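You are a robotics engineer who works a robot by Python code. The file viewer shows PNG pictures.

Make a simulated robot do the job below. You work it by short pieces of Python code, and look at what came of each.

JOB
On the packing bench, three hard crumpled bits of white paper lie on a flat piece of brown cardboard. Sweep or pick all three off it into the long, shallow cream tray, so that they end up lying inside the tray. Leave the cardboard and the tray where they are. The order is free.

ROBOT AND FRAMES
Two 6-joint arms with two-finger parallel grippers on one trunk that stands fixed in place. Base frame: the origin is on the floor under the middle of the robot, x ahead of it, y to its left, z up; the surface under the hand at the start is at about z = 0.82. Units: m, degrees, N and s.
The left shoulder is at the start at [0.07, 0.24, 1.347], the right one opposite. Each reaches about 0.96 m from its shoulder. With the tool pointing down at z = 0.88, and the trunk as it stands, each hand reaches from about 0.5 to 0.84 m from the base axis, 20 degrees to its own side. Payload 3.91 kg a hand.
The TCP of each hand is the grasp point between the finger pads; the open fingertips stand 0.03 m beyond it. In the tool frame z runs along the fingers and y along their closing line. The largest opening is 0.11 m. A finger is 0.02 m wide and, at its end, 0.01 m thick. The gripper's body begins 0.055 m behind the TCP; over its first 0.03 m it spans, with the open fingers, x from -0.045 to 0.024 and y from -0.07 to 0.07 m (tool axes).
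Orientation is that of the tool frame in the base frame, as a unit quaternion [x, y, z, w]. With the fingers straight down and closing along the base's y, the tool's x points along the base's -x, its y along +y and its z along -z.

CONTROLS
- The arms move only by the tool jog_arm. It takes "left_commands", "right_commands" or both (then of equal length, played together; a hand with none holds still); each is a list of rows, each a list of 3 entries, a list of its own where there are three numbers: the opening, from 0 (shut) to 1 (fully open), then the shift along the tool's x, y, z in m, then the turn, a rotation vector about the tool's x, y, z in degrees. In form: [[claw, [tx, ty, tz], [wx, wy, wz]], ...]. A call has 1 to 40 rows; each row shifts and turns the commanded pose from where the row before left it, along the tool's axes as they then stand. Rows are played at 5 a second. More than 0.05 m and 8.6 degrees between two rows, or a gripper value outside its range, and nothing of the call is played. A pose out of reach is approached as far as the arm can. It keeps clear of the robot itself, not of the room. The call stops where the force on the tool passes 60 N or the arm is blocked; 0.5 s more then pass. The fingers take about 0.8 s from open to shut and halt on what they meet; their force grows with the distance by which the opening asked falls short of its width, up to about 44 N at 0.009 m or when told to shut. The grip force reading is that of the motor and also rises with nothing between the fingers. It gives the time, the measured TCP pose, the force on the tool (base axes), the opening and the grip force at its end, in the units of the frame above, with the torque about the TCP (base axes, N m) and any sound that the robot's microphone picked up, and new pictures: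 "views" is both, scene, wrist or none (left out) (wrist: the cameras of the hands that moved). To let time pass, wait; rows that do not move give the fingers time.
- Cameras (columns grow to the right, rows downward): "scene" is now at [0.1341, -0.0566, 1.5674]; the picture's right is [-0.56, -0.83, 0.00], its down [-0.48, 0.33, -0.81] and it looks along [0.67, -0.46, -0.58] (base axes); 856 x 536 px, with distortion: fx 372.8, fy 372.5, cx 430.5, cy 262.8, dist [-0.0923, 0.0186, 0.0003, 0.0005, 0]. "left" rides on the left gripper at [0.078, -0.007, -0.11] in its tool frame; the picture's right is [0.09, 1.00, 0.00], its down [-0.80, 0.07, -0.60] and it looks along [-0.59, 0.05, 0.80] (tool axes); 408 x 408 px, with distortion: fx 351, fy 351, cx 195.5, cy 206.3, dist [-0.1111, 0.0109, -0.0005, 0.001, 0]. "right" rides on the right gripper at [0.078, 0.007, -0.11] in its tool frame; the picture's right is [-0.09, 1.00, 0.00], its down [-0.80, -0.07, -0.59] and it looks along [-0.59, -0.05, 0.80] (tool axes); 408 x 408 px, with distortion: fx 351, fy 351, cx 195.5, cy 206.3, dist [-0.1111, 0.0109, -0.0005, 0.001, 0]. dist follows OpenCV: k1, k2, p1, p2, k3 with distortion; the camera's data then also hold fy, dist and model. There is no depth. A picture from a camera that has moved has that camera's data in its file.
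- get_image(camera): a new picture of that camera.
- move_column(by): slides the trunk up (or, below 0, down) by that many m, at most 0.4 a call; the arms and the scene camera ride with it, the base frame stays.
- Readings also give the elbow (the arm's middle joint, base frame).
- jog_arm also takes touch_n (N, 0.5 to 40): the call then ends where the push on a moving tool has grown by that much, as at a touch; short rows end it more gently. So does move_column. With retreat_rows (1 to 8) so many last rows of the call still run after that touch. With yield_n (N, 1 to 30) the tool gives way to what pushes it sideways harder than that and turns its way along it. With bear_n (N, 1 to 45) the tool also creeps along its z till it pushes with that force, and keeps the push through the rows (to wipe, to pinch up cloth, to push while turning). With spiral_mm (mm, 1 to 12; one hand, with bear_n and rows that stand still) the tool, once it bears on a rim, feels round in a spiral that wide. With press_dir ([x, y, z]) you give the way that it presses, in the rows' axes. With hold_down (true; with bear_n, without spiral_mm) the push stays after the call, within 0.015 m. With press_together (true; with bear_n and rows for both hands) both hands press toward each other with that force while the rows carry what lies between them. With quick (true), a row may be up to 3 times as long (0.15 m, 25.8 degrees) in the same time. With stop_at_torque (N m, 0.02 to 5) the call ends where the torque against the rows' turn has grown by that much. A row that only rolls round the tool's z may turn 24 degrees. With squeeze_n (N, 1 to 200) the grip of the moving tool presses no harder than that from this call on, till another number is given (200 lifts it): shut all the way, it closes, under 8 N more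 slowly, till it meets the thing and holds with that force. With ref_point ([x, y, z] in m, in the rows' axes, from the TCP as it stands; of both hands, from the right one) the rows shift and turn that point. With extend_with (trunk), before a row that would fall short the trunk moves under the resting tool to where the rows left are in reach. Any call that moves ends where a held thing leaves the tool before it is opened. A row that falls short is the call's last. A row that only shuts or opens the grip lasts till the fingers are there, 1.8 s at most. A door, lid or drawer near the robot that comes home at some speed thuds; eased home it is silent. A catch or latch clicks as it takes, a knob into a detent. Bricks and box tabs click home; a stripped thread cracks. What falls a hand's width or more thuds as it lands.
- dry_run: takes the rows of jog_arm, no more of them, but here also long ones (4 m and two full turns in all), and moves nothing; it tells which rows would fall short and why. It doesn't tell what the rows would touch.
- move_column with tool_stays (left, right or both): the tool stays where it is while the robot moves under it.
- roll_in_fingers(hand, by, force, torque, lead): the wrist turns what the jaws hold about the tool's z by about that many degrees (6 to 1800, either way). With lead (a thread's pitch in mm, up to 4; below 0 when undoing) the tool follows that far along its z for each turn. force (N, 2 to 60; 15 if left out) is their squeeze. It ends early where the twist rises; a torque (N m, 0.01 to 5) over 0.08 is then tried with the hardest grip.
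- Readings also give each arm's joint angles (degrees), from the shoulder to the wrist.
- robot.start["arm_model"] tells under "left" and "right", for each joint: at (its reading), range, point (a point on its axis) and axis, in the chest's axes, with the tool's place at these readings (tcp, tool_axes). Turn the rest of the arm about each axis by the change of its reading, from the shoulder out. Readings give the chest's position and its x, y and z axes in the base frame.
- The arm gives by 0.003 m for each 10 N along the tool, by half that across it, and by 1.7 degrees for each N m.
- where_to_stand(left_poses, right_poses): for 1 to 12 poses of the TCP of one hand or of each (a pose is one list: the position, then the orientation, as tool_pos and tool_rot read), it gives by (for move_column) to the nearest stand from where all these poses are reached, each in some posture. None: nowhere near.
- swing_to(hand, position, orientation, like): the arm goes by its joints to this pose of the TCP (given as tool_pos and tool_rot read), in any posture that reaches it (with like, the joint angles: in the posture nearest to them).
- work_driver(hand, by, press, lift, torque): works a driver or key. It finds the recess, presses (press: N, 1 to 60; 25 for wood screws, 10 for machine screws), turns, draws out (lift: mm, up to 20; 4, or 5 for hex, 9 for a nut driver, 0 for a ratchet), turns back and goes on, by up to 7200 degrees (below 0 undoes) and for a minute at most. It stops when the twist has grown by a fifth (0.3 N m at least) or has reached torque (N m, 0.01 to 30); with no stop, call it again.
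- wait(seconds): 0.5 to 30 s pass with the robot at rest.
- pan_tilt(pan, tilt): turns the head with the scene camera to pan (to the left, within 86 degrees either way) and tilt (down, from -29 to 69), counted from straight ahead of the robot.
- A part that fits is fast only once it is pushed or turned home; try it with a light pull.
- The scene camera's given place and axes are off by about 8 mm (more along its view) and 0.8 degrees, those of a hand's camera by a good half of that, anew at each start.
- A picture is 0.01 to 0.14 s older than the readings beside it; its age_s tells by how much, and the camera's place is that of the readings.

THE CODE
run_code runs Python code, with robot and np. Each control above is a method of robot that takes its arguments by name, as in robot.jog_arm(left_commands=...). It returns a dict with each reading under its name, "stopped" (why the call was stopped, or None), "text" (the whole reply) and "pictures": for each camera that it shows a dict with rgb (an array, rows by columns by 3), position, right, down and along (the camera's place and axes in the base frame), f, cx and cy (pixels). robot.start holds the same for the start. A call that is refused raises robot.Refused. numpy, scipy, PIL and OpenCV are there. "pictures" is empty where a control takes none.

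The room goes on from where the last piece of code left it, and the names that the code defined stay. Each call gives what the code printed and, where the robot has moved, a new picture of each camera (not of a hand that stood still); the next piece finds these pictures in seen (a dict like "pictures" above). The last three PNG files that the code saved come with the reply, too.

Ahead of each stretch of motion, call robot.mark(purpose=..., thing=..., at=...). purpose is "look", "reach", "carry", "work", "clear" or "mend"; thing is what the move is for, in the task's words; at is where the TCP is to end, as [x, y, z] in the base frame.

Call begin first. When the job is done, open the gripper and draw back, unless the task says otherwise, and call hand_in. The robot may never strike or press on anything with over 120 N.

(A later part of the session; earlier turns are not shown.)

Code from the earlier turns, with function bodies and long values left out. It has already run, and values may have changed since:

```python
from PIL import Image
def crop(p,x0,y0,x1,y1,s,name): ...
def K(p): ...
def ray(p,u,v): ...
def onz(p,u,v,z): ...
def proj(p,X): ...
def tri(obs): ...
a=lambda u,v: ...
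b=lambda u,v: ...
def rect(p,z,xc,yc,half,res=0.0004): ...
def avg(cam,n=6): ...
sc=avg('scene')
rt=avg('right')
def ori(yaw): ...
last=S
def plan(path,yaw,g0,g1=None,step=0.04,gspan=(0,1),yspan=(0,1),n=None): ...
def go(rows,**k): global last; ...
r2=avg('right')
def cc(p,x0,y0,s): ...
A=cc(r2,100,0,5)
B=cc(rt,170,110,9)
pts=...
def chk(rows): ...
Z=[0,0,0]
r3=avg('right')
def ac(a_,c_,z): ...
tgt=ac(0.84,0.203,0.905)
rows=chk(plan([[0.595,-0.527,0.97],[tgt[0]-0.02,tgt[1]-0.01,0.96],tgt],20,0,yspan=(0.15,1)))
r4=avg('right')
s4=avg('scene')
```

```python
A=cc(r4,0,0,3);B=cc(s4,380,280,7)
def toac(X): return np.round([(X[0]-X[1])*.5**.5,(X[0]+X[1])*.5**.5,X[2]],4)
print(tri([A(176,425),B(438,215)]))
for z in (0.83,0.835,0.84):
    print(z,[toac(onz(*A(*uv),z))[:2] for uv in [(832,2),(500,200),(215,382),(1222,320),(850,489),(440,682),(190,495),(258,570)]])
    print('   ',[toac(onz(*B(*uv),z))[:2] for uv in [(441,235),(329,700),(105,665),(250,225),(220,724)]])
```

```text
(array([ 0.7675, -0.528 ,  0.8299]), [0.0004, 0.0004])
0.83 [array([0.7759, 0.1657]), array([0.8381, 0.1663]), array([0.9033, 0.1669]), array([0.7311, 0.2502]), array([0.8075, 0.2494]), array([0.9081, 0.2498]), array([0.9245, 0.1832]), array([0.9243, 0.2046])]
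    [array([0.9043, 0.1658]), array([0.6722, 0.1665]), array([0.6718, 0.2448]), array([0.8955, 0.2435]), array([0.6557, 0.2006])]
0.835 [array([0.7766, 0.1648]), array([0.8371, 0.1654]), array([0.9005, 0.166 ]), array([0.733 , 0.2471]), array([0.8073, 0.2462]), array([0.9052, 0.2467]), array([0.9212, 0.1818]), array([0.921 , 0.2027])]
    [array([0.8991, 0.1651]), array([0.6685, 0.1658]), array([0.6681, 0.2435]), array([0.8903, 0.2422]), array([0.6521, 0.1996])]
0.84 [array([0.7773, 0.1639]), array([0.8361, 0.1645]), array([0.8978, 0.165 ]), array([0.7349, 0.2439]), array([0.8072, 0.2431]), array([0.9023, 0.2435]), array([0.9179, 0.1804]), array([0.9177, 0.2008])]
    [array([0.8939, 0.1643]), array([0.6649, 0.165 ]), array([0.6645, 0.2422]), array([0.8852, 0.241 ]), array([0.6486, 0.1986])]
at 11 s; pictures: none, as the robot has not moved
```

```python
tgt=ac(0.842,0.2045,0.862)
rows=chk(plan([tgt],20,0,n=8))
robot.mark(purpose='carry',thing='big crumpled bit of white paper',at=tgt)
go(rows,touch_n=3)
robot.mark(purpose='clear',thing='big crumpled bit of white paper',at=last['right_tool_pos'])
go([[0.72,Z,Z]])
```

```text
{'stopped': "stopped in row 8 (right hand): the force on the tool changed by as much as was asked; the commanded pose now lies on the row's line, as far along as the tool got", 'time_s': 14.0, 'right_tool_pos': [0.7405, -0.4506, 0.8635], 'right_tool_rot': [-0.174, 0.985, -0.001, 0.002], 'right_contact_force': [-0.8, -0.2, 0.2], 'right_grip_width': 0.0451, 'right_gripper_force': 8.7}
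{'stopped': None, 'time_s': 14.9, 'right_tool_pos': [0.7403, -0.4513, 0.8638], 'right_tool_rot': [-0.174, 0.985, -0.001, 0.002], 'right_contact_force': [-0.2, 0.2, -0.3], 'right_grip_width': 0.079, 'right_gripper_force': 0.1}
at 15 s; pictures: scene, right
```

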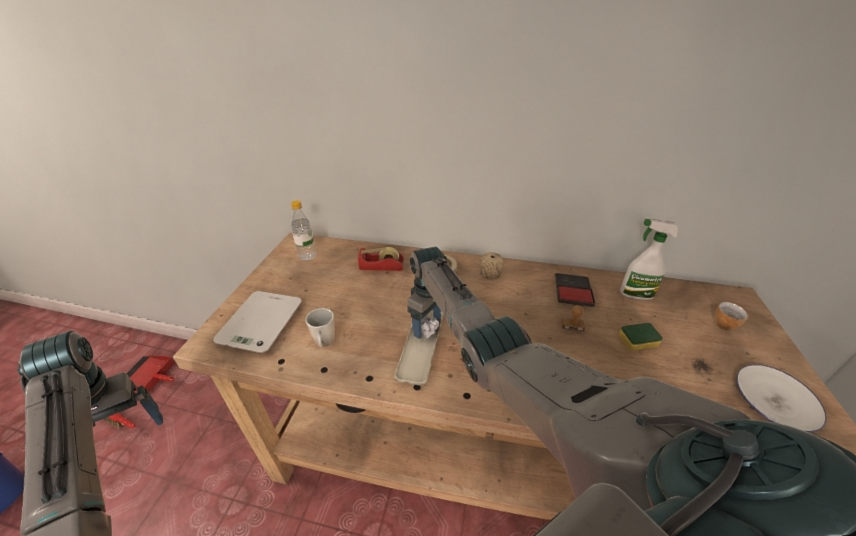

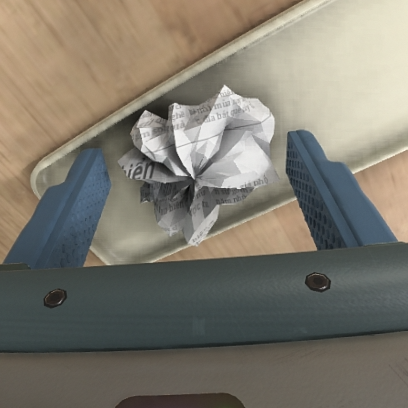

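```python
r5=avg('right')
ims=[rect(p,0.848,0.543,-0.492,0.035,0.00014) for p in (rt,r2,r3)]
Image.fromarray(np.hstack(ims)).save('a.png')
ims=[rect(p,0.84,0.524,-0.56,0.035,0.00014) for p in (sc,rt,r3)]
Image.fromarray(np.hstack(ims)).save('b.png')
crop(r3,0,0,408,260,3,'c.png')
```

```text
at 15 s; pictures: a.png, b.png, c.png
```

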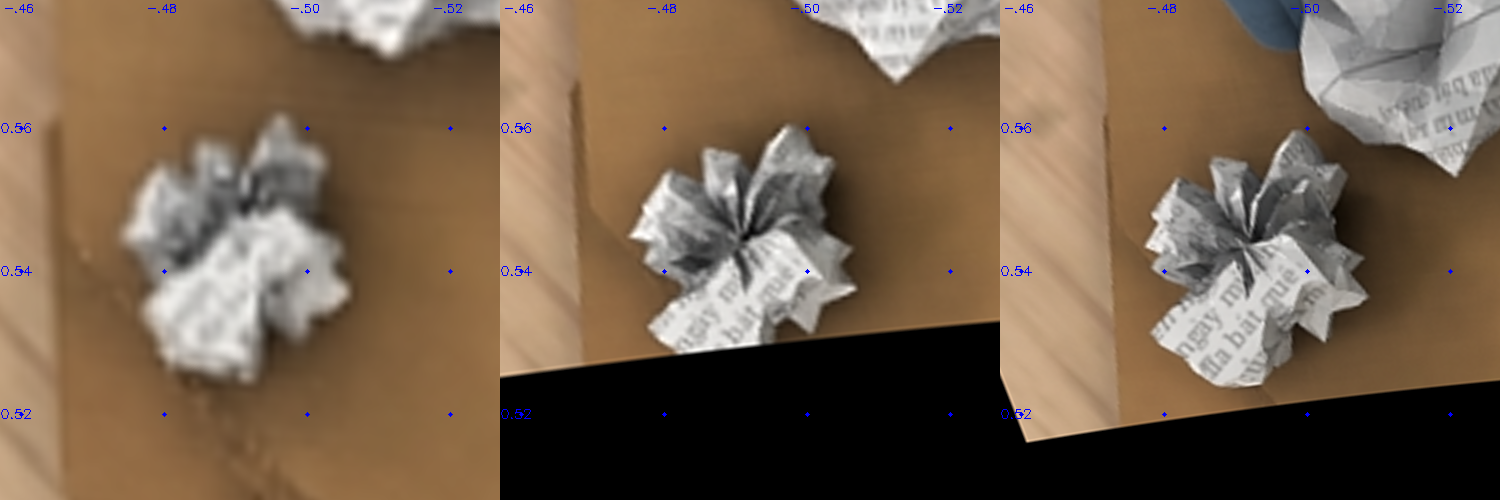

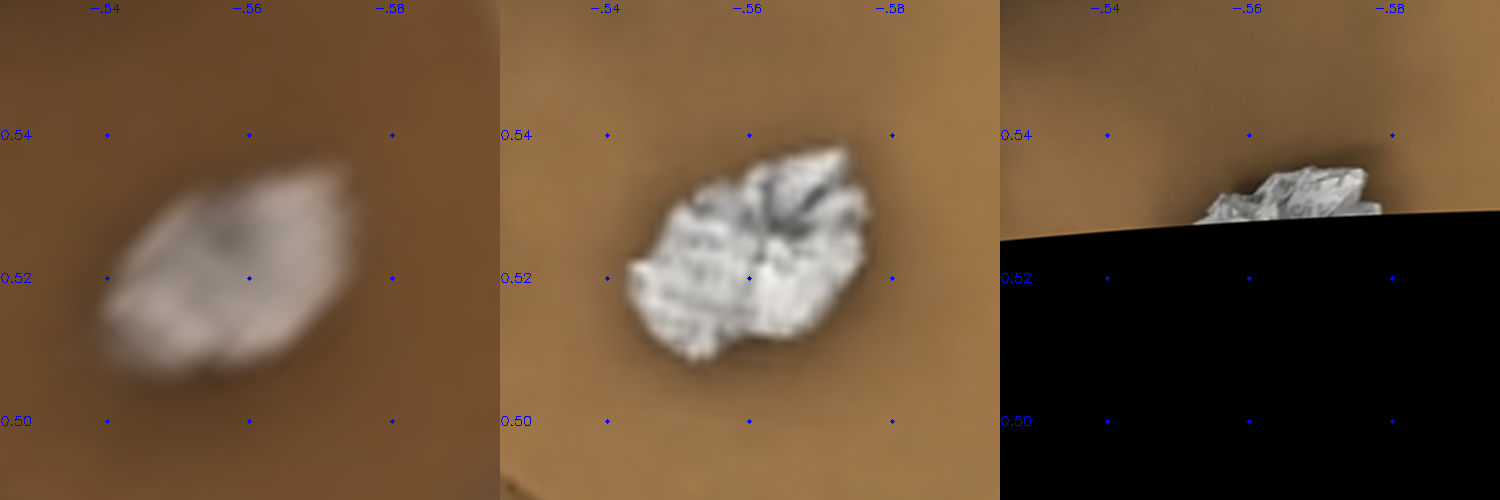

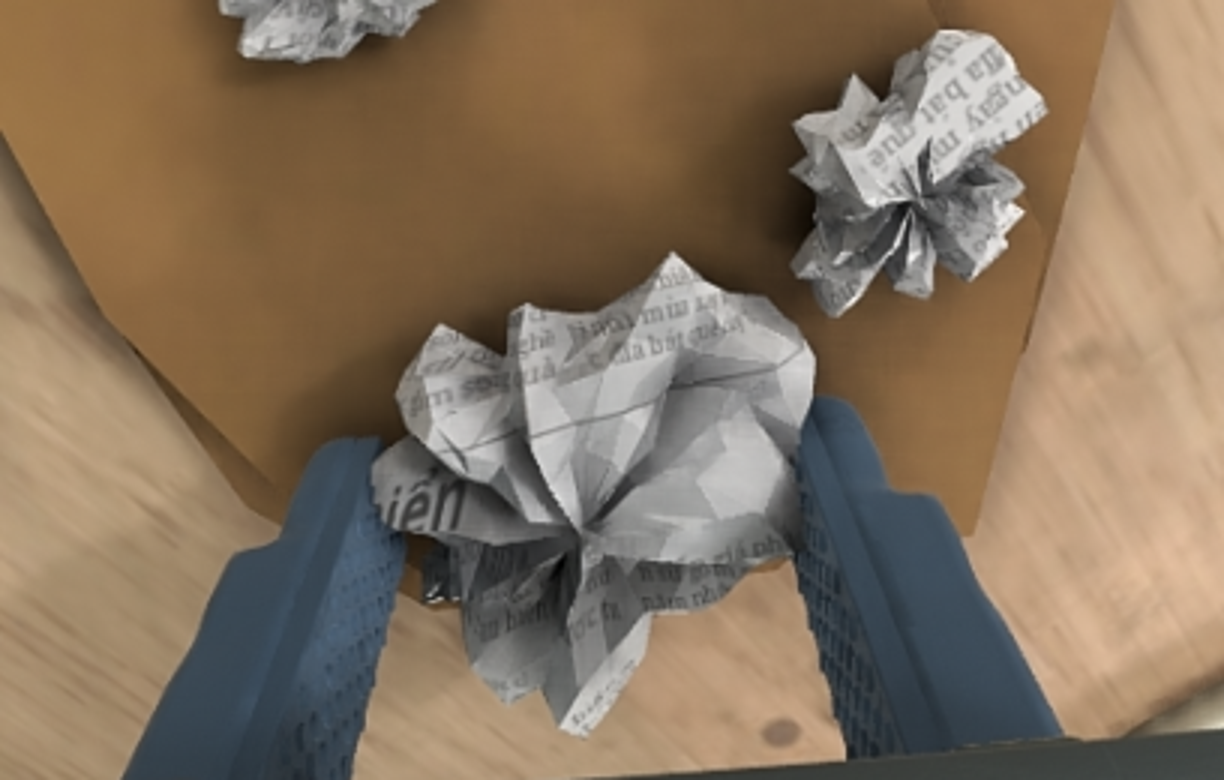

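```python
p=last['right_tool_pos']
tgt=[0.542,-0.491,0.895]
rows=chk(plan([[p[0],p[1],0.96],[p[0],p[1],0.99],[0.55,-0.49,0.97],tgt],5,0.72,0.5,gspan=(0.3,0.8),yspan=(0.25,0.95)))
robot.mark(purpose='reach',thing='second crumpled bit of white paper',at=tgt)
go(rows)
r6=avg('right');s6=avg('scene')
Image.fromarray(rect(r6,0.848,0.54,-0.52,0.08,0.00016)).save('a.png');crop(s6,380,280,540,400,7,'b.png');crop(r6,0,0,408,280,3,'c.png')
```

```text
{'stopped': None, 'time_s': 18.6, 'right_tool_pos': [0.5425, -0.4898, 0.8964], 'right_tool_rot': [-0.044, 0.999, 0.0, -0.001], 'right_contact_force': [-0.7, 0.4, -0.5], 'right_grip_width': 0.0549, 'right_gripper_force': 0.1}
at 19 s; pictures: scene, right, a.png, b.png, c.png
```

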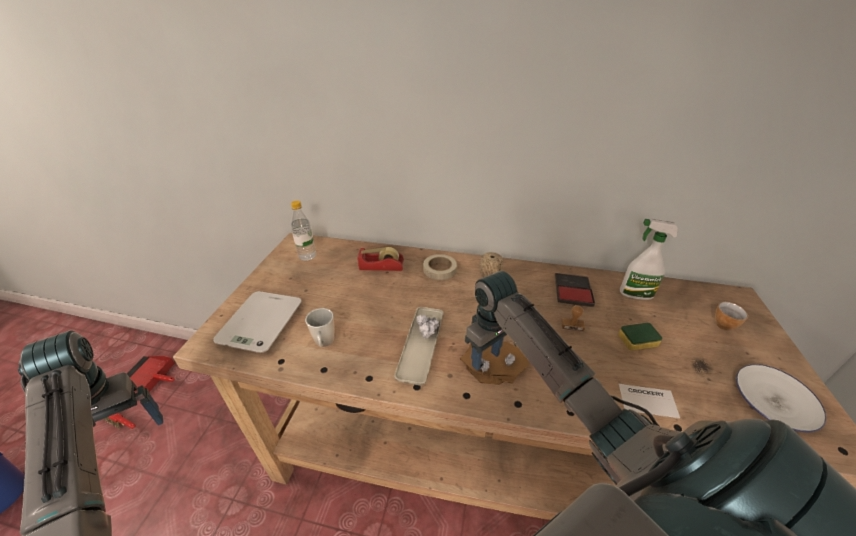

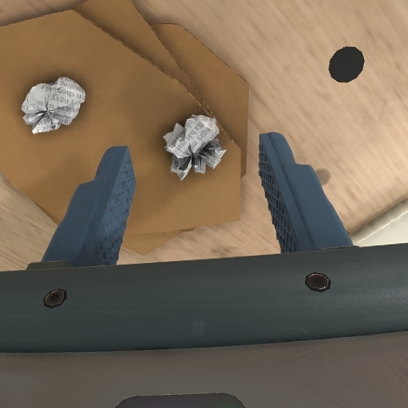

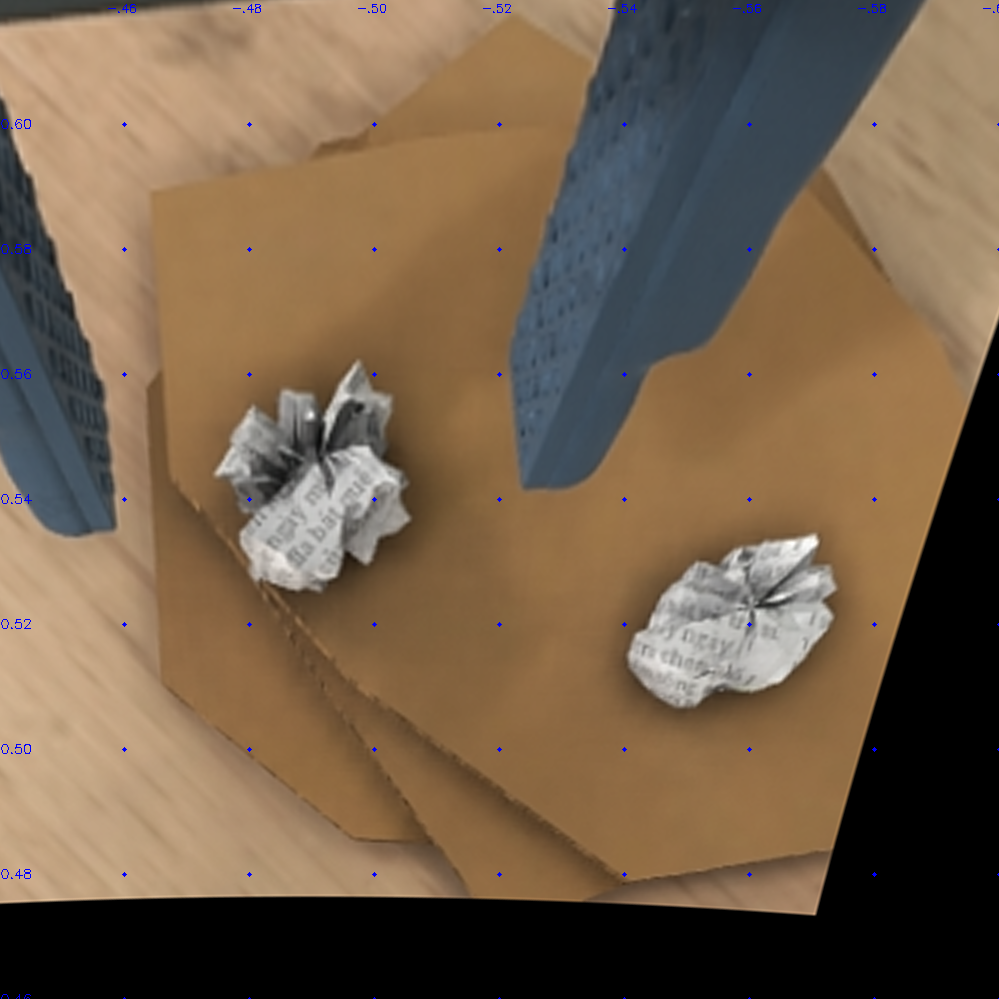

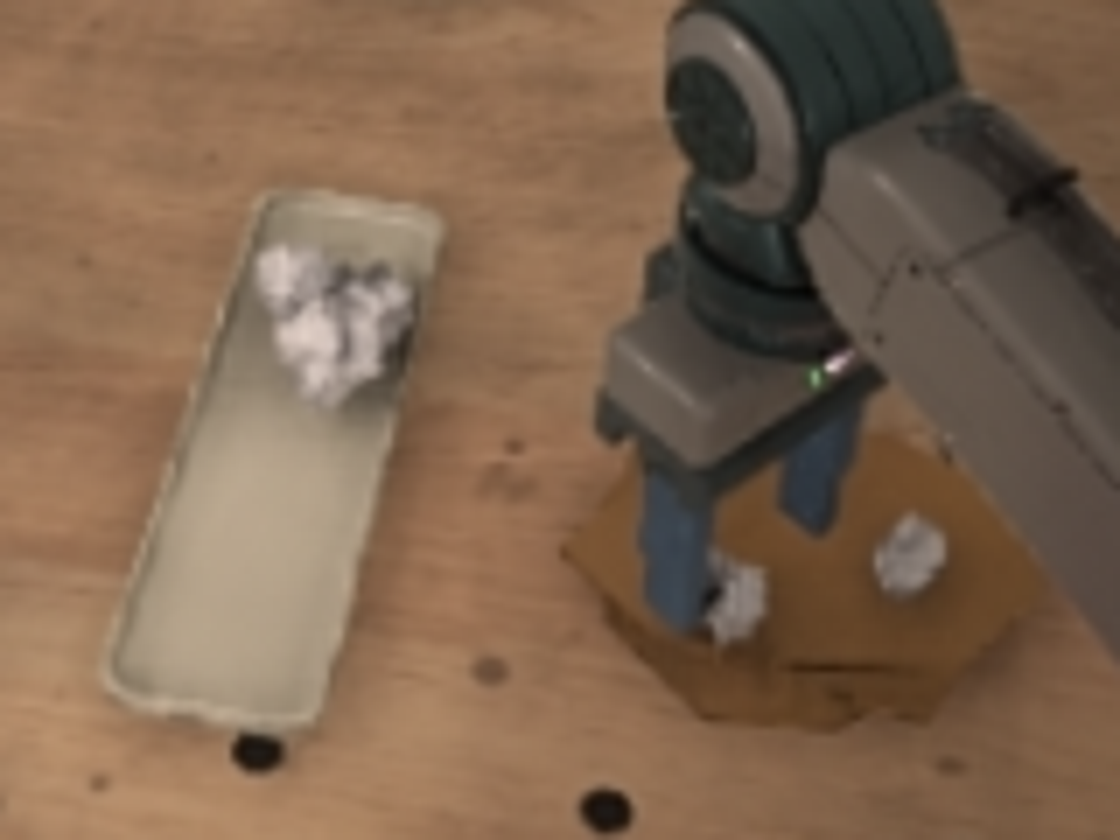

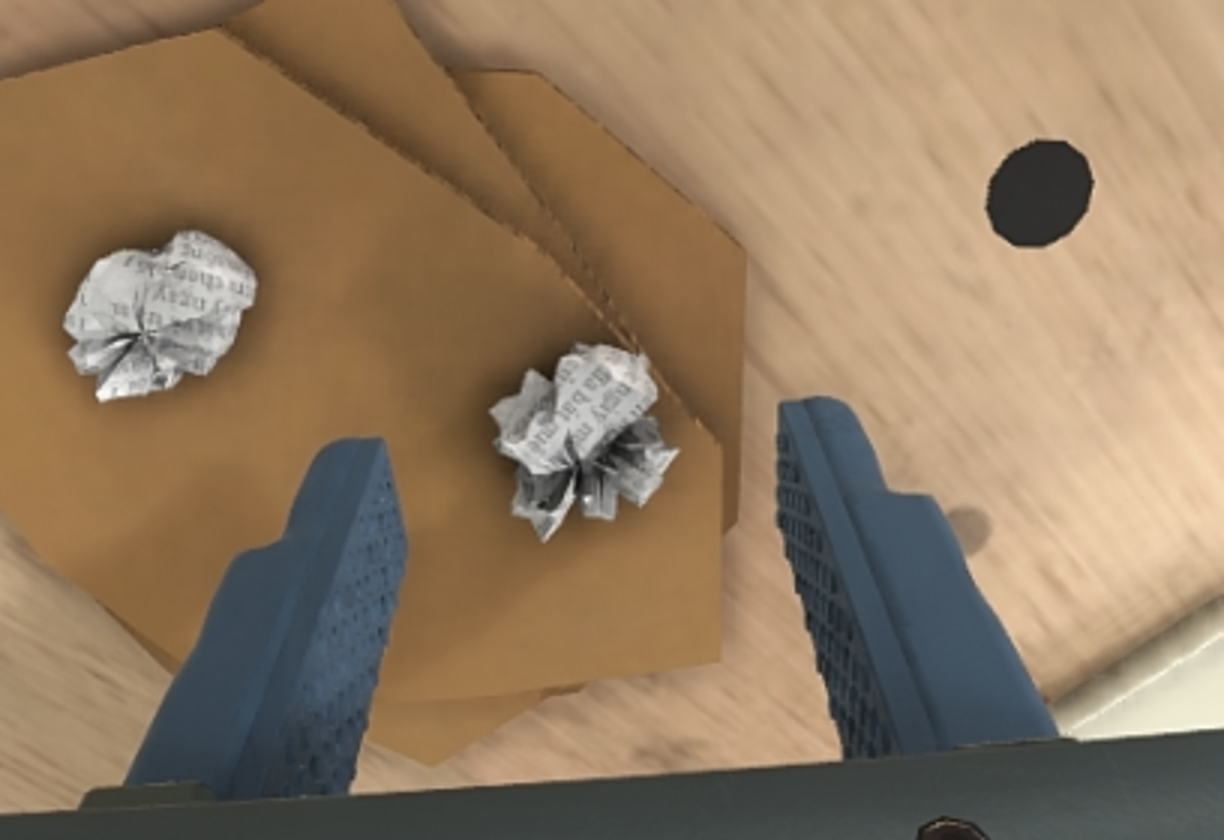

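```python
A=cc(r6,0,0,3);B=cc(r3,0,0,3);C=cc(rt,170,110,9);D=cc(r2,100,0,5)
print('corner',tri([A(720,661),B(973,535),C(868,589),D(941,573)]))
print('corner2',tri([A(722,447),B(1040,235),D(998,205)]))
print('corner3',tri([A(220,28),b(335,157)]))
print('hole',tri([A(1040,193),b(796,199),a(518,634)]))
print('mid far',tri([A(544,542),B(835,318),D(750,279),C(634,413)]))
print('mid R',tri([A(488,411),B(793,124),D(701,65),C(558,249)]))
print('mid L',tri([A(679,451),B(1024,212),D(962,162),C(801,288)]))
print('small tip',tri([A(98,401),B(241,52),C(48,269)]))
print('small c',tri([A(142,333),C(100,195)]))
print('small all',tri([A(160,315),C(136,160),a(780,416)]))
```

```text
corner (array([ 0.6004, -0.4619,  0.8335]), [0.0005, 0.0011, 0.0009, 0.0004])
corner2 (array([ 0.5517, -0.4651,  0.8301]), [0.001, 0.0015, 0.0005])
corner3 (array([ 0.4811, -0.5453,  0.8314]), [0.0004, 0.0004])
hole (array([ 0.5078, -0.4116,  0.8228]), [0.0008, 0.0007, 0.0013])
mid far (array([ 0.5604, -0.4974,  0.8497]), [0.0008, 0.0016, 0.0002, 0.0011])
mid R (array([ 0.5381, -0.5064,  0.8448]), [0.0006, 0.0016, 0.0002, 0.0009])
mid L (array([ 0.5455, -0.4744,  0.8449]), [0.0006, 0.0018, 0.0002, 0.0013])
small tip (array([ 0.5344, -0.5724,  0.8472]), [0.0013, 0.0015, 0.0003])
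small c (array([ 0.5273, -0.5647,  0.8391]), [0.0009, 0.0009])
small all (array([ 0.5236, -0.5603,  0.8372]), [0.001, 0.001, 0.0013])
at 19 s; pictures: none, as the robot has not moved
```

```python
tgt=[0.543,-0.4905,0.865]
rows=chk(plan([tgt],5,0.5,n=5))
robot.mark(purpose='reach',thing='second crumpled bit of white paper',at=tgt)
go(rows,touch_n=4)
if last['stopped'] is None:
    go([[0,Z,Z]],squeeze_n=8)
```

```text
{'stopped': None, 'time_s': 20.7, 'right_tool_pos': [0.5416, -0.4904, 0.8635], 'right_tool_rot': [-0.044, 0.999, 0.0, -0.001], 'right_contact_force': [-0.2, 0.9, 0.0], 'right_grip_width': 0.0549, 'right_gripper_force': 0.1}
{'stopped': None, 'time_s': 23.1, 'right_tool_pos': [0.5414, -0.4906, 0.8635], 'right_tool_rot': [-0.045, 0.999, 0.0, 0.0], 'right_contact_force': [-0.2, -0.3, 0.3], 'right_grip_width': 0.0262, 'right_gripper_force': 3.2}
at 23 s; pictures: scene, right
```

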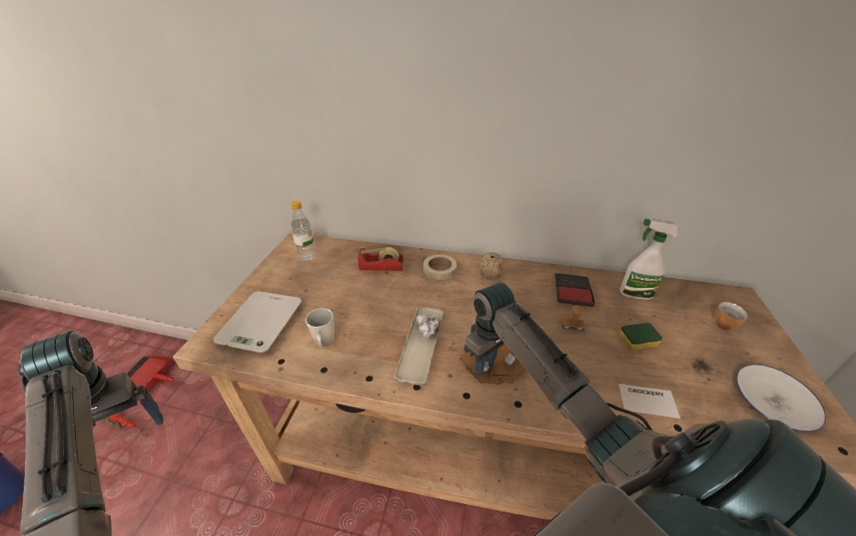

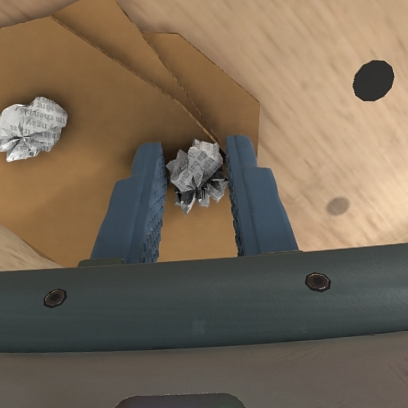

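```python
r7=seen['right']
p=last['right_tool_pos']
tgt=ac(0.757,0.205,0.878);end=ac(0.757,0.205,0.858)
rows=chk(plan([[p[0],p[1],0.95],[tgt[0],tgt[1],0.95],tgt],20,0,yspan=(0.15,0.9)))
robot.mark(purpose='carry',thing='second crumpled bit of white paper',at=end)
go(rows)
if last['stopped'] is None and last['right_grip_width']>0.01:
    go(plan([end],20,0,n=4),touch_n=3)
```

```text
{'stopped': None, 'time_s': 26.2, 'right_tool_pos': [0.6816, -0.389, 0.8784], 'right_tool_rot': [-0.17, 0.985, -0.002, 0.0], 'right_contact_force': [-0.1, 0.3, 0.7], 'right_grip_width': 0.0239, 'right_gripper_force': 6.9}
{'stopped': None, 'time_s': 27.7, 'right_tool_pos': [0.6797, -0.3909, 0.8588], 'right_tool_rot': [-0.175, 0.985, 0.001, 0.001], 'right_contact_force': [0.2, 0.2, 0.0], 'right_grip_width': 0.0239, 'right_gripper_force': 7.0}
at 28 s; pictures: scene, right
```

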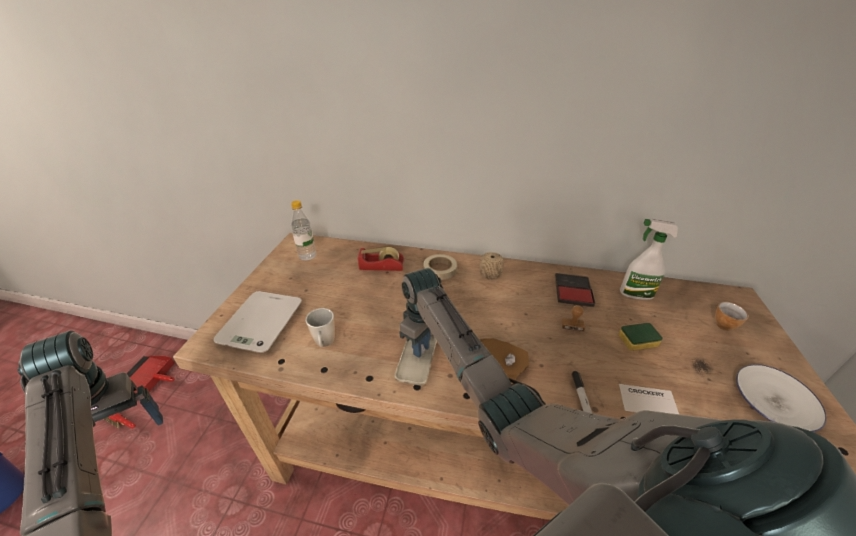

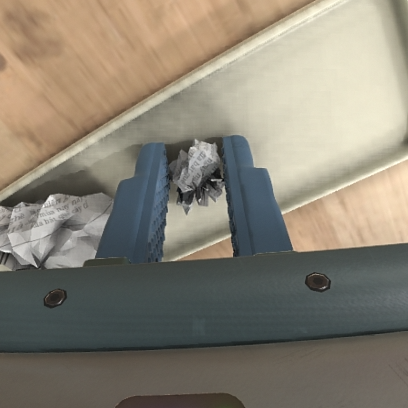

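```python
robot.mark(purpose='clear',thing='second crumpled bit of white paper',at=last['right_tool_pos'])
go([[0.38,Z,Z]])
p=last['right_tool_pos']
tgt=[0.5225,-0.560,0.888]
rows=chk(plan([[p[0],p[1],0.95],[p[0],p[1],0.98],[0.525,-0.558,0.96],tgt],30,0.38,0.52,gspan=(0.35,0.8),yspan=(0.25,0.95)))
robot.mark(purpose='reach',thing='third crumpled bit of white paper',at=tgt)
go(rows)
r8=avg('right');s8=avg('scene')
Image.fromarray(np.hstack([rect(q,0.841,0.523,-0.56,0.035,0.00014) for q in (r6,r7,r8)])).save('a.png');crop(s8,380,280,540,400,7,'b.png')
```

```text
{'stopped': None, 'time_s': 28.4, 'right_tool_pos': [0.6799, -0.391, 0.8591], 'right_tool_rot': [-0.175, 0.985, 0.001, 0.0], 'right_contact_force': [-0.6, -0.3, -0.6], 'right_grip_width': 0.0415, 'right_gripper_force': 0.1}
{'stopped': None, 'time_s': 32.1, 'right_tool_pos': [0.522, -0.5629, 0.8872], 'right_tool_rot': [-0.258, 0.966, 0.001, 0.002], 'right_contact_force': [0.9, -0.4, 0.2], 'right_grip_width': 0.0565, 'right_gripper_force': 0.0}
at 32 s; pictures: scene, right, a.png, b.png
```

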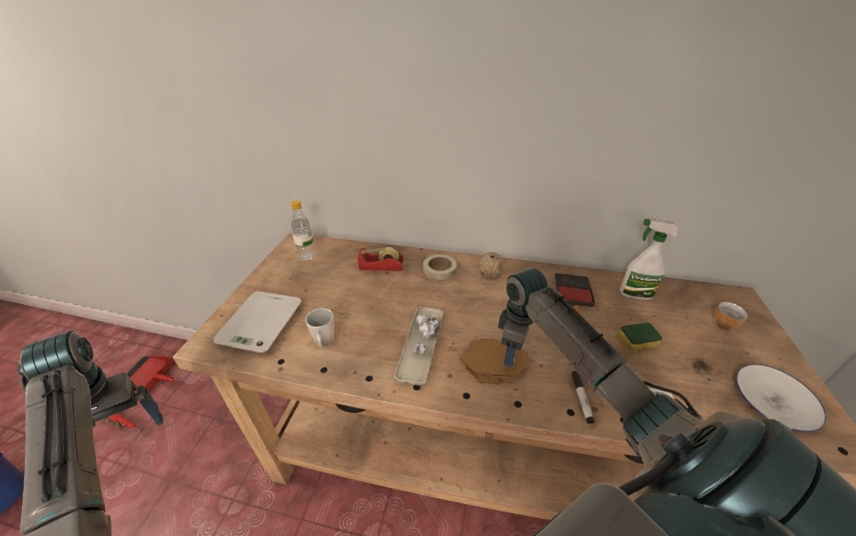

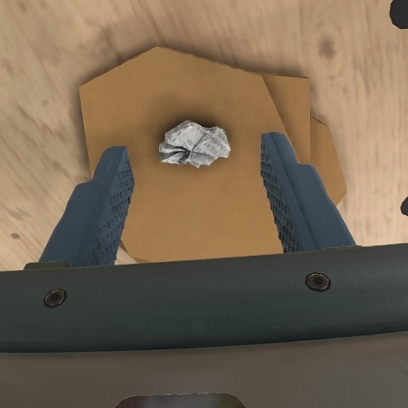

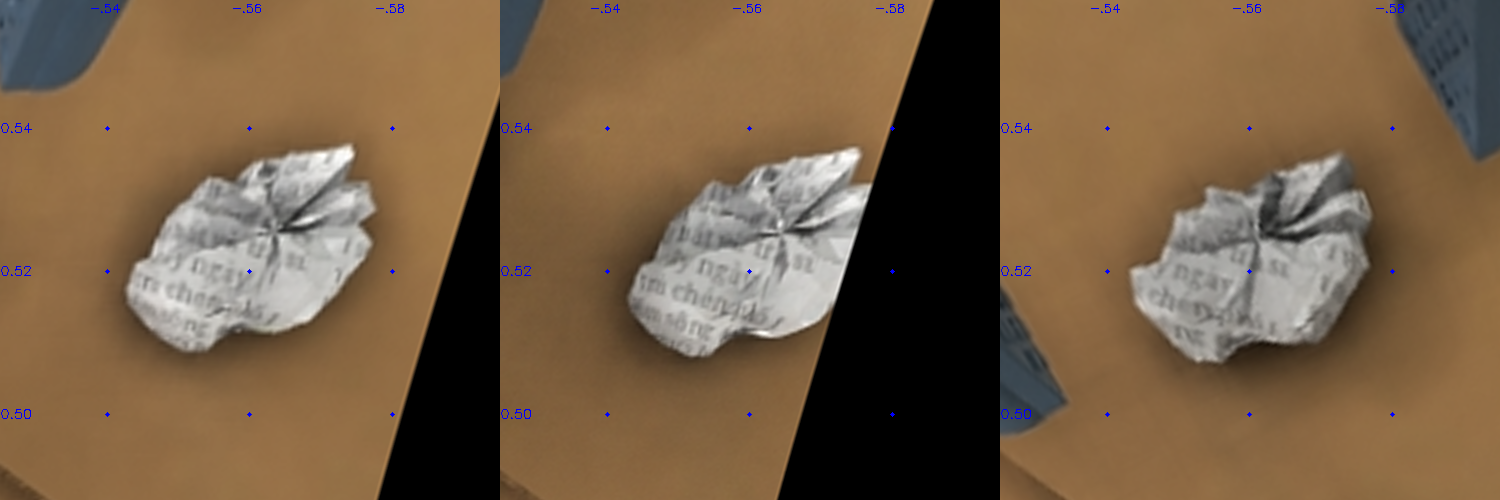

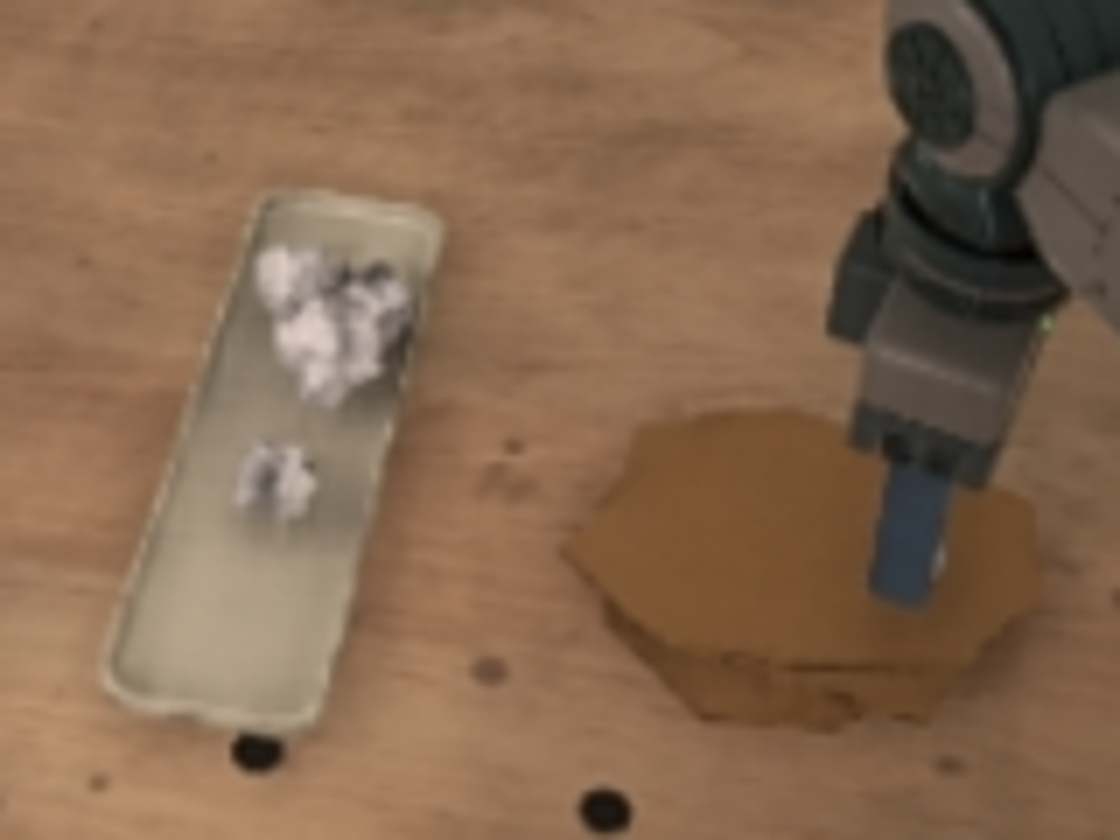

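```python
tgt=[0.5225,-0.5605,0.863]
rows=chk(plan([tgt],30,0.52,n=4))
robot.mark(purpose='reach',thing='third crumpled bit of white paper',at=tgt)
go(rows,touch_n=4)
if last['stopped'] is None:
    go([[0,Z,Z]],squeeze_n=8)
```

```text
{'stopped': None, 'time_s': 34.0, 'right_tool_pos': [0.5226, -0.5592, 0.8629], 'right_tool_rot': [-0.259, 0.966, -0.001, -0.002], 'right_contact_force': [-0.2, 0.5, -0.1], 'right_grip_width': 0.0565, 'right_gripper_force': 0.0}
{'stopped': None, 'time_s': 36.3, 'right_tool_pos': [0.5236, -0.559, 0.8614], 'right_tool_rot': [-0.259, 0.966, 0.0, -0.002], 'right_contact_force': [-0.3, 0.2, 0.9], 'right_grip_width': 0.0322, 'right_gripper_force': 11.5}
at 36 s; pictures: scene, right
```

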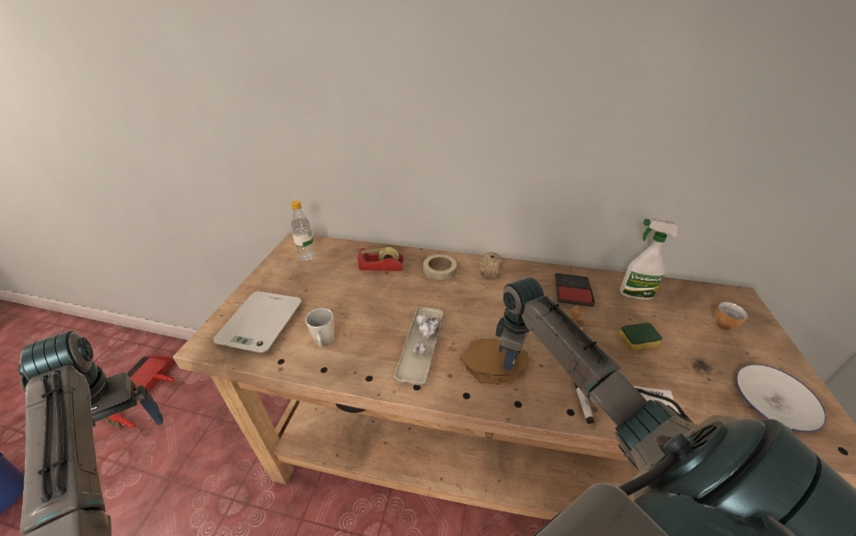

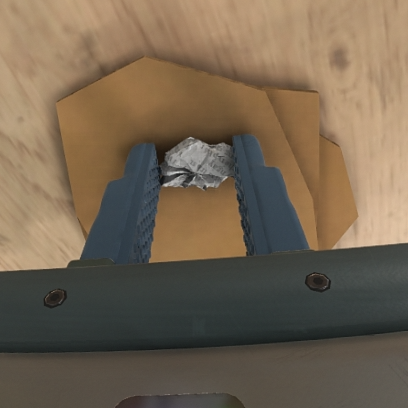

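```python
p=last['right_tool_pos']
tgt=ac(0.70,0.205,0.882);end=ac(0.70,0.205,0.858)
rows=chk(plan([[p[0],p[1],0.96],[tgt[0],tgt[1],0.96],tgt],16,0,yspan=(0.15,0.9)))
robot.mark(purpose='carry',thing='third crumpled bit of white paper',at=end)
go(rows)
if last['stopped'] is None and last['right_grip_width']>0.01:
    go(plan([end],16,0,n=4),touch_n=3)
```

```text
{'stopped': None, 'time_s': 39.9, 'right_tool_pos': [0.6412, -0.3487, 0.8821], 'right_tool_rot': [-0.141, 0.99, 0.0, 0.001], 'right_contact_force': [0.2, 0.2, 0.3], 'right_grip_width': 0.0322, 'right_gripper_force': 11.3}
{'stopped': None, 'time_s': 41.4, 'right_tool_pos': [0.6369, -0.3504, 0.8584], 'right_tool_rot': [-0.141, 0.99, 0.001, 0.001], 'right_contact_force': [-0.5, 0.3, 0.5], 'right_grip_width': 0.0322, 'right_gripper_force': 11.3}
at 41 s; pictures: scene, right
```

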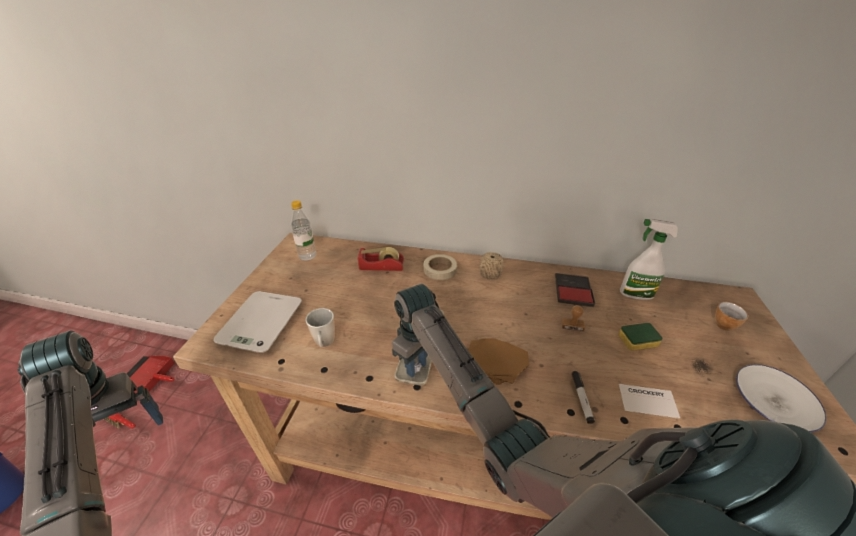

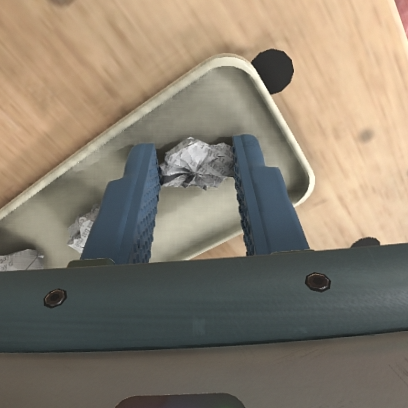

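```python
p=last['right_tool_pos']
tgt=[0.59,-0.48,1.0]
chk(plan([[p[0],p[1],0.96],[p[0],p[1],0.99],tgt],16,0.42,1,gspan=(0.35,1)))
robot.mark(purpose='clear',thing='third crumpled bit of white paper',at=tgt)
go([[0.42,Z,Z]])
go(plan([[p[0],p[1],0.96],[p[0],p[1],0.99],tgt],16,0.42,1,gspan=(0.35,1)))
s9=avg('scene');crop(s9,380,280,540,400,7,'a.png')
Image.fromarray(np.vstack([sc['rgb'][180:460,160:856],s9['rgb'][180:460,160:856]])).resize((1392,1120),Image.BICUBIC).save('b.png')
```

```text
Traceback (most recent call last):
  File "code19", line 4, in <module>
    chk(plan([[p[0],p[1],0.96],[p[0],p[1],0.99],tgt],16,0.42,1,gspan=(0.35,1)))
    ~~~^^^^^^^^^^^^^^^^^^^^^^^^^^^^^^^^^^^^^^^^^^^^^^^^^^^^^^^^^^^^^^^^^^^^^^^^
  File "code7", line 4, in chk
    assert 'every row is in reach' in t,t
           ^^^^^^^^^^^^^^^^^^^^^^^^^^^^
AssertionError: right hand would fall short: row 5, 6 (row 5: joint 5 at its end (1 is at the shoulder); short by 0.019 m and 0.0 degrees; the last pose is in reach with the trunk moved by 0.05 m; with extend_with the robot looks for a place from which the rows are in reach)
at 41 s; pictures: scene
```

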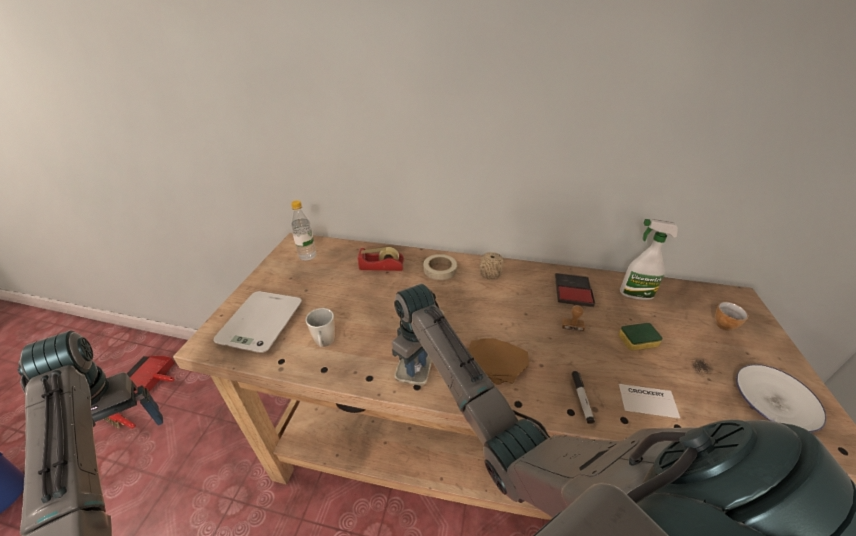

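```python
tgt=[0.60,-0.52,0.965]
path=[[p[0],p[1],0.94],[p[0],p[1],0.96],tgt]
chk(plan(path,16,0.42,1,gspan=(0.35,1)))
robot.mark(purpose='clear',thing='third crumpled bit of white paper',at=tgt)
go([[0.42,Z,Z]])
go(plan(path,16,0.42,1,gspan=(0.35,1)))
s9=avg('scene');crop(s9,380,280,540,400,7,'a.png')
Image.fromarray(np.vstack([sc['rgb'][180:460,160:856],s9['rgb'][180:460,160:856]])).resize((1392,1120),Image.BICUBIC).save('b.png')
```

```text
{'stopped': None, 'time_s': 42.2, 'right_tool_pos': [0.637, -0.3501, 0.8588], 'right_tool_rot': [-0.137, 0.991, 0.001, -0.001], 'right_contact_force': [0.7, -0.1, 0.1], 'right_grip_width': 0.0463, 'right_gripper_force': 0.1}
{'stopped': None, 'time_s': 45.2, 'right_tool_pos': [0.6013, -0.5215, 0.9657], 'right_tool_rot': [-0.139, 0.99, 0.0, 0.001], 'right_contact_force': [-0.3, 0.0, 0.1], 'right_grip_width': 0.1102, 'right_gripper_force': 0.0}
at 45 s; pictures: scene, right, a.png, b.png
```

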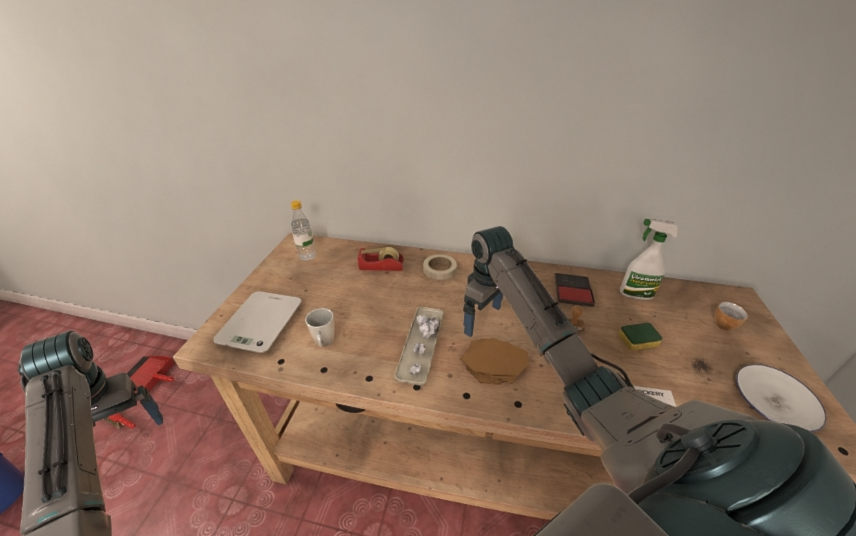

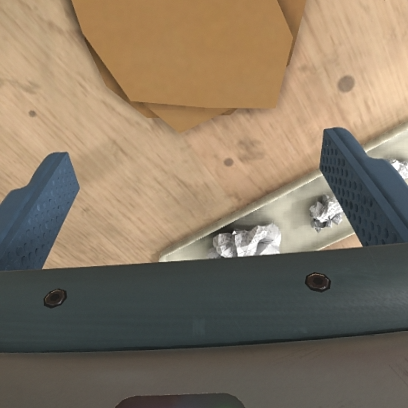

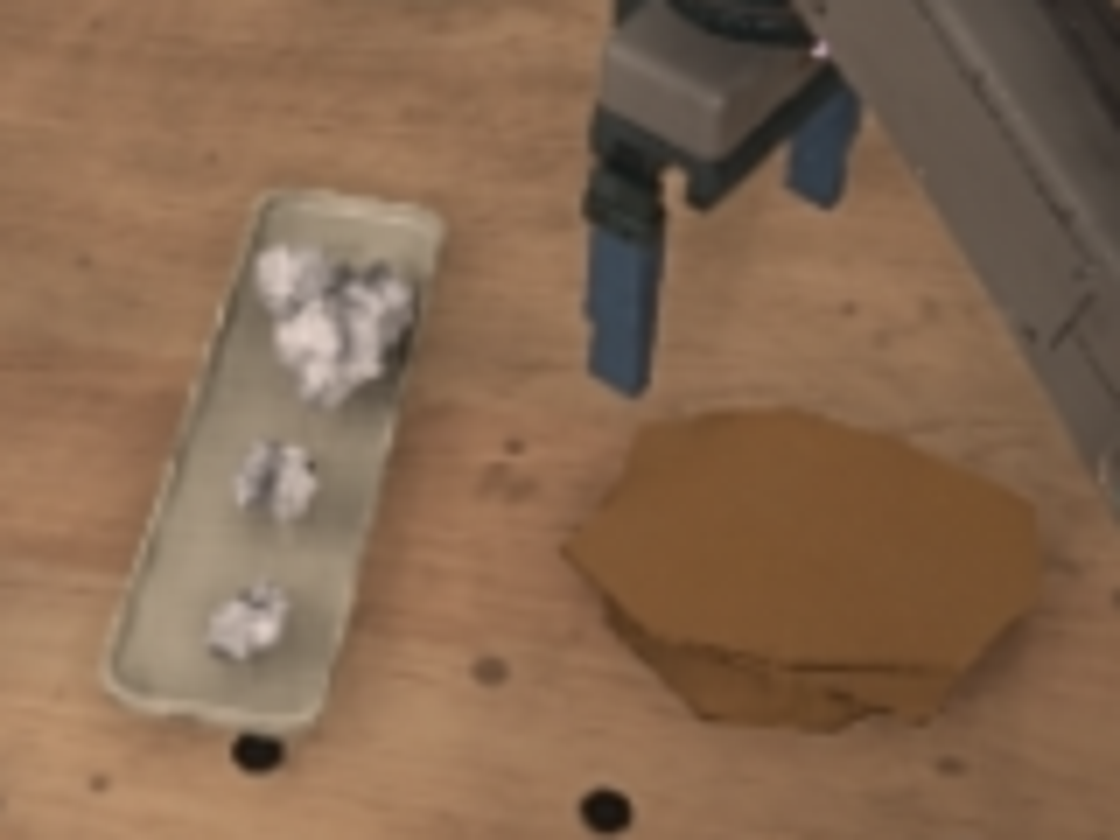

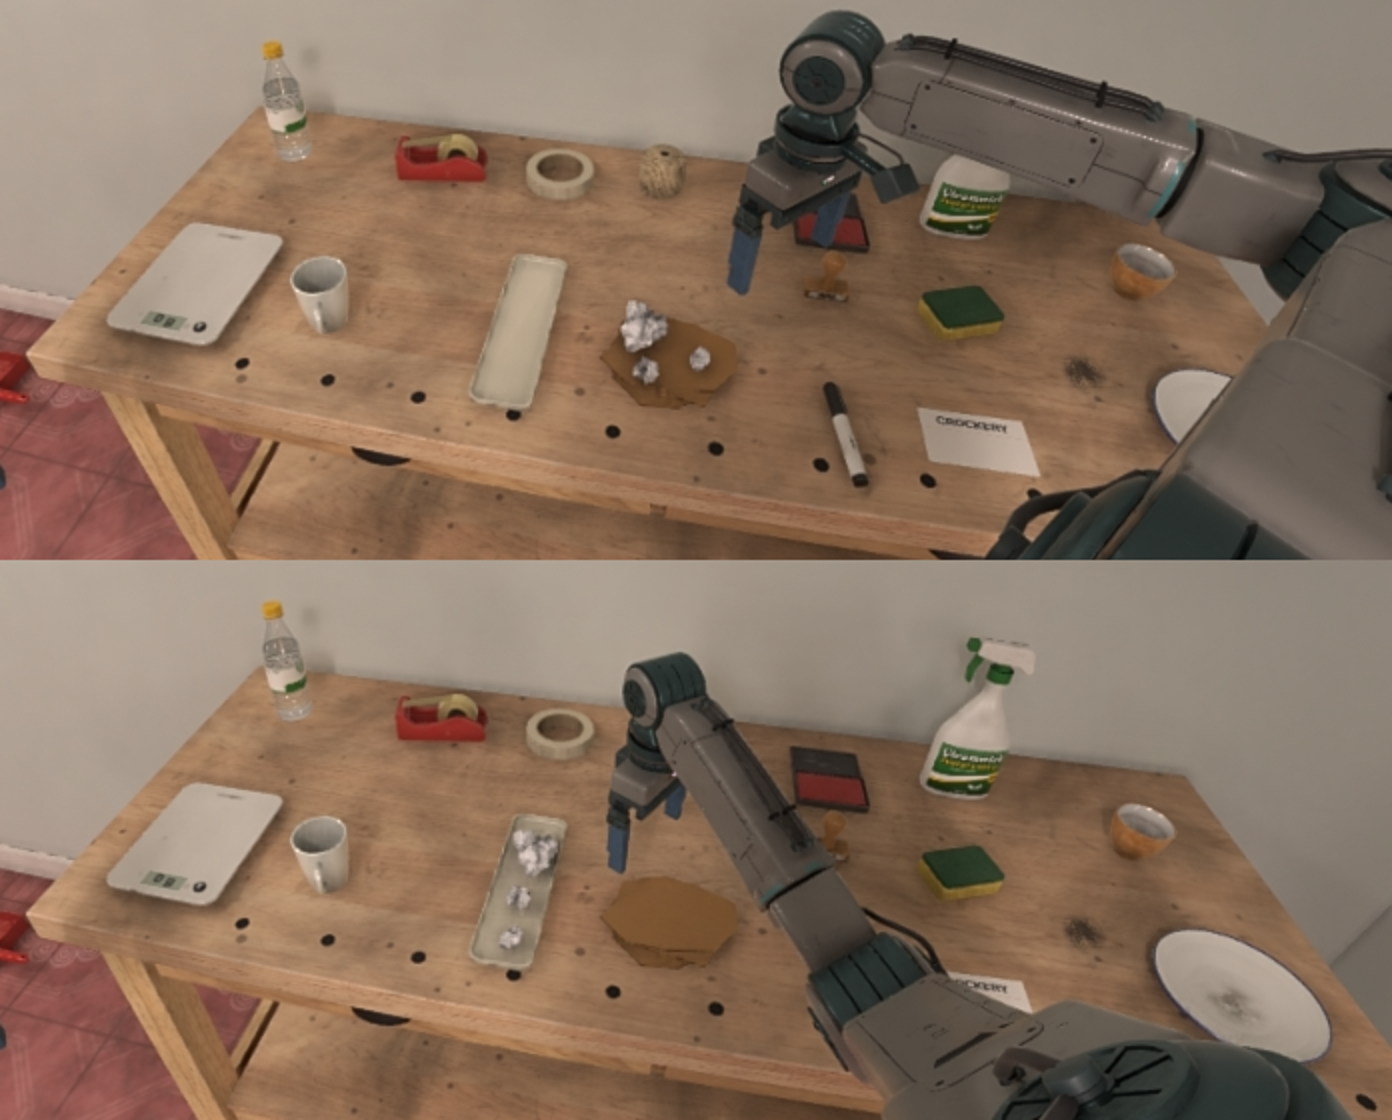

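Request:
hand_in()

```text
Handed in.
```

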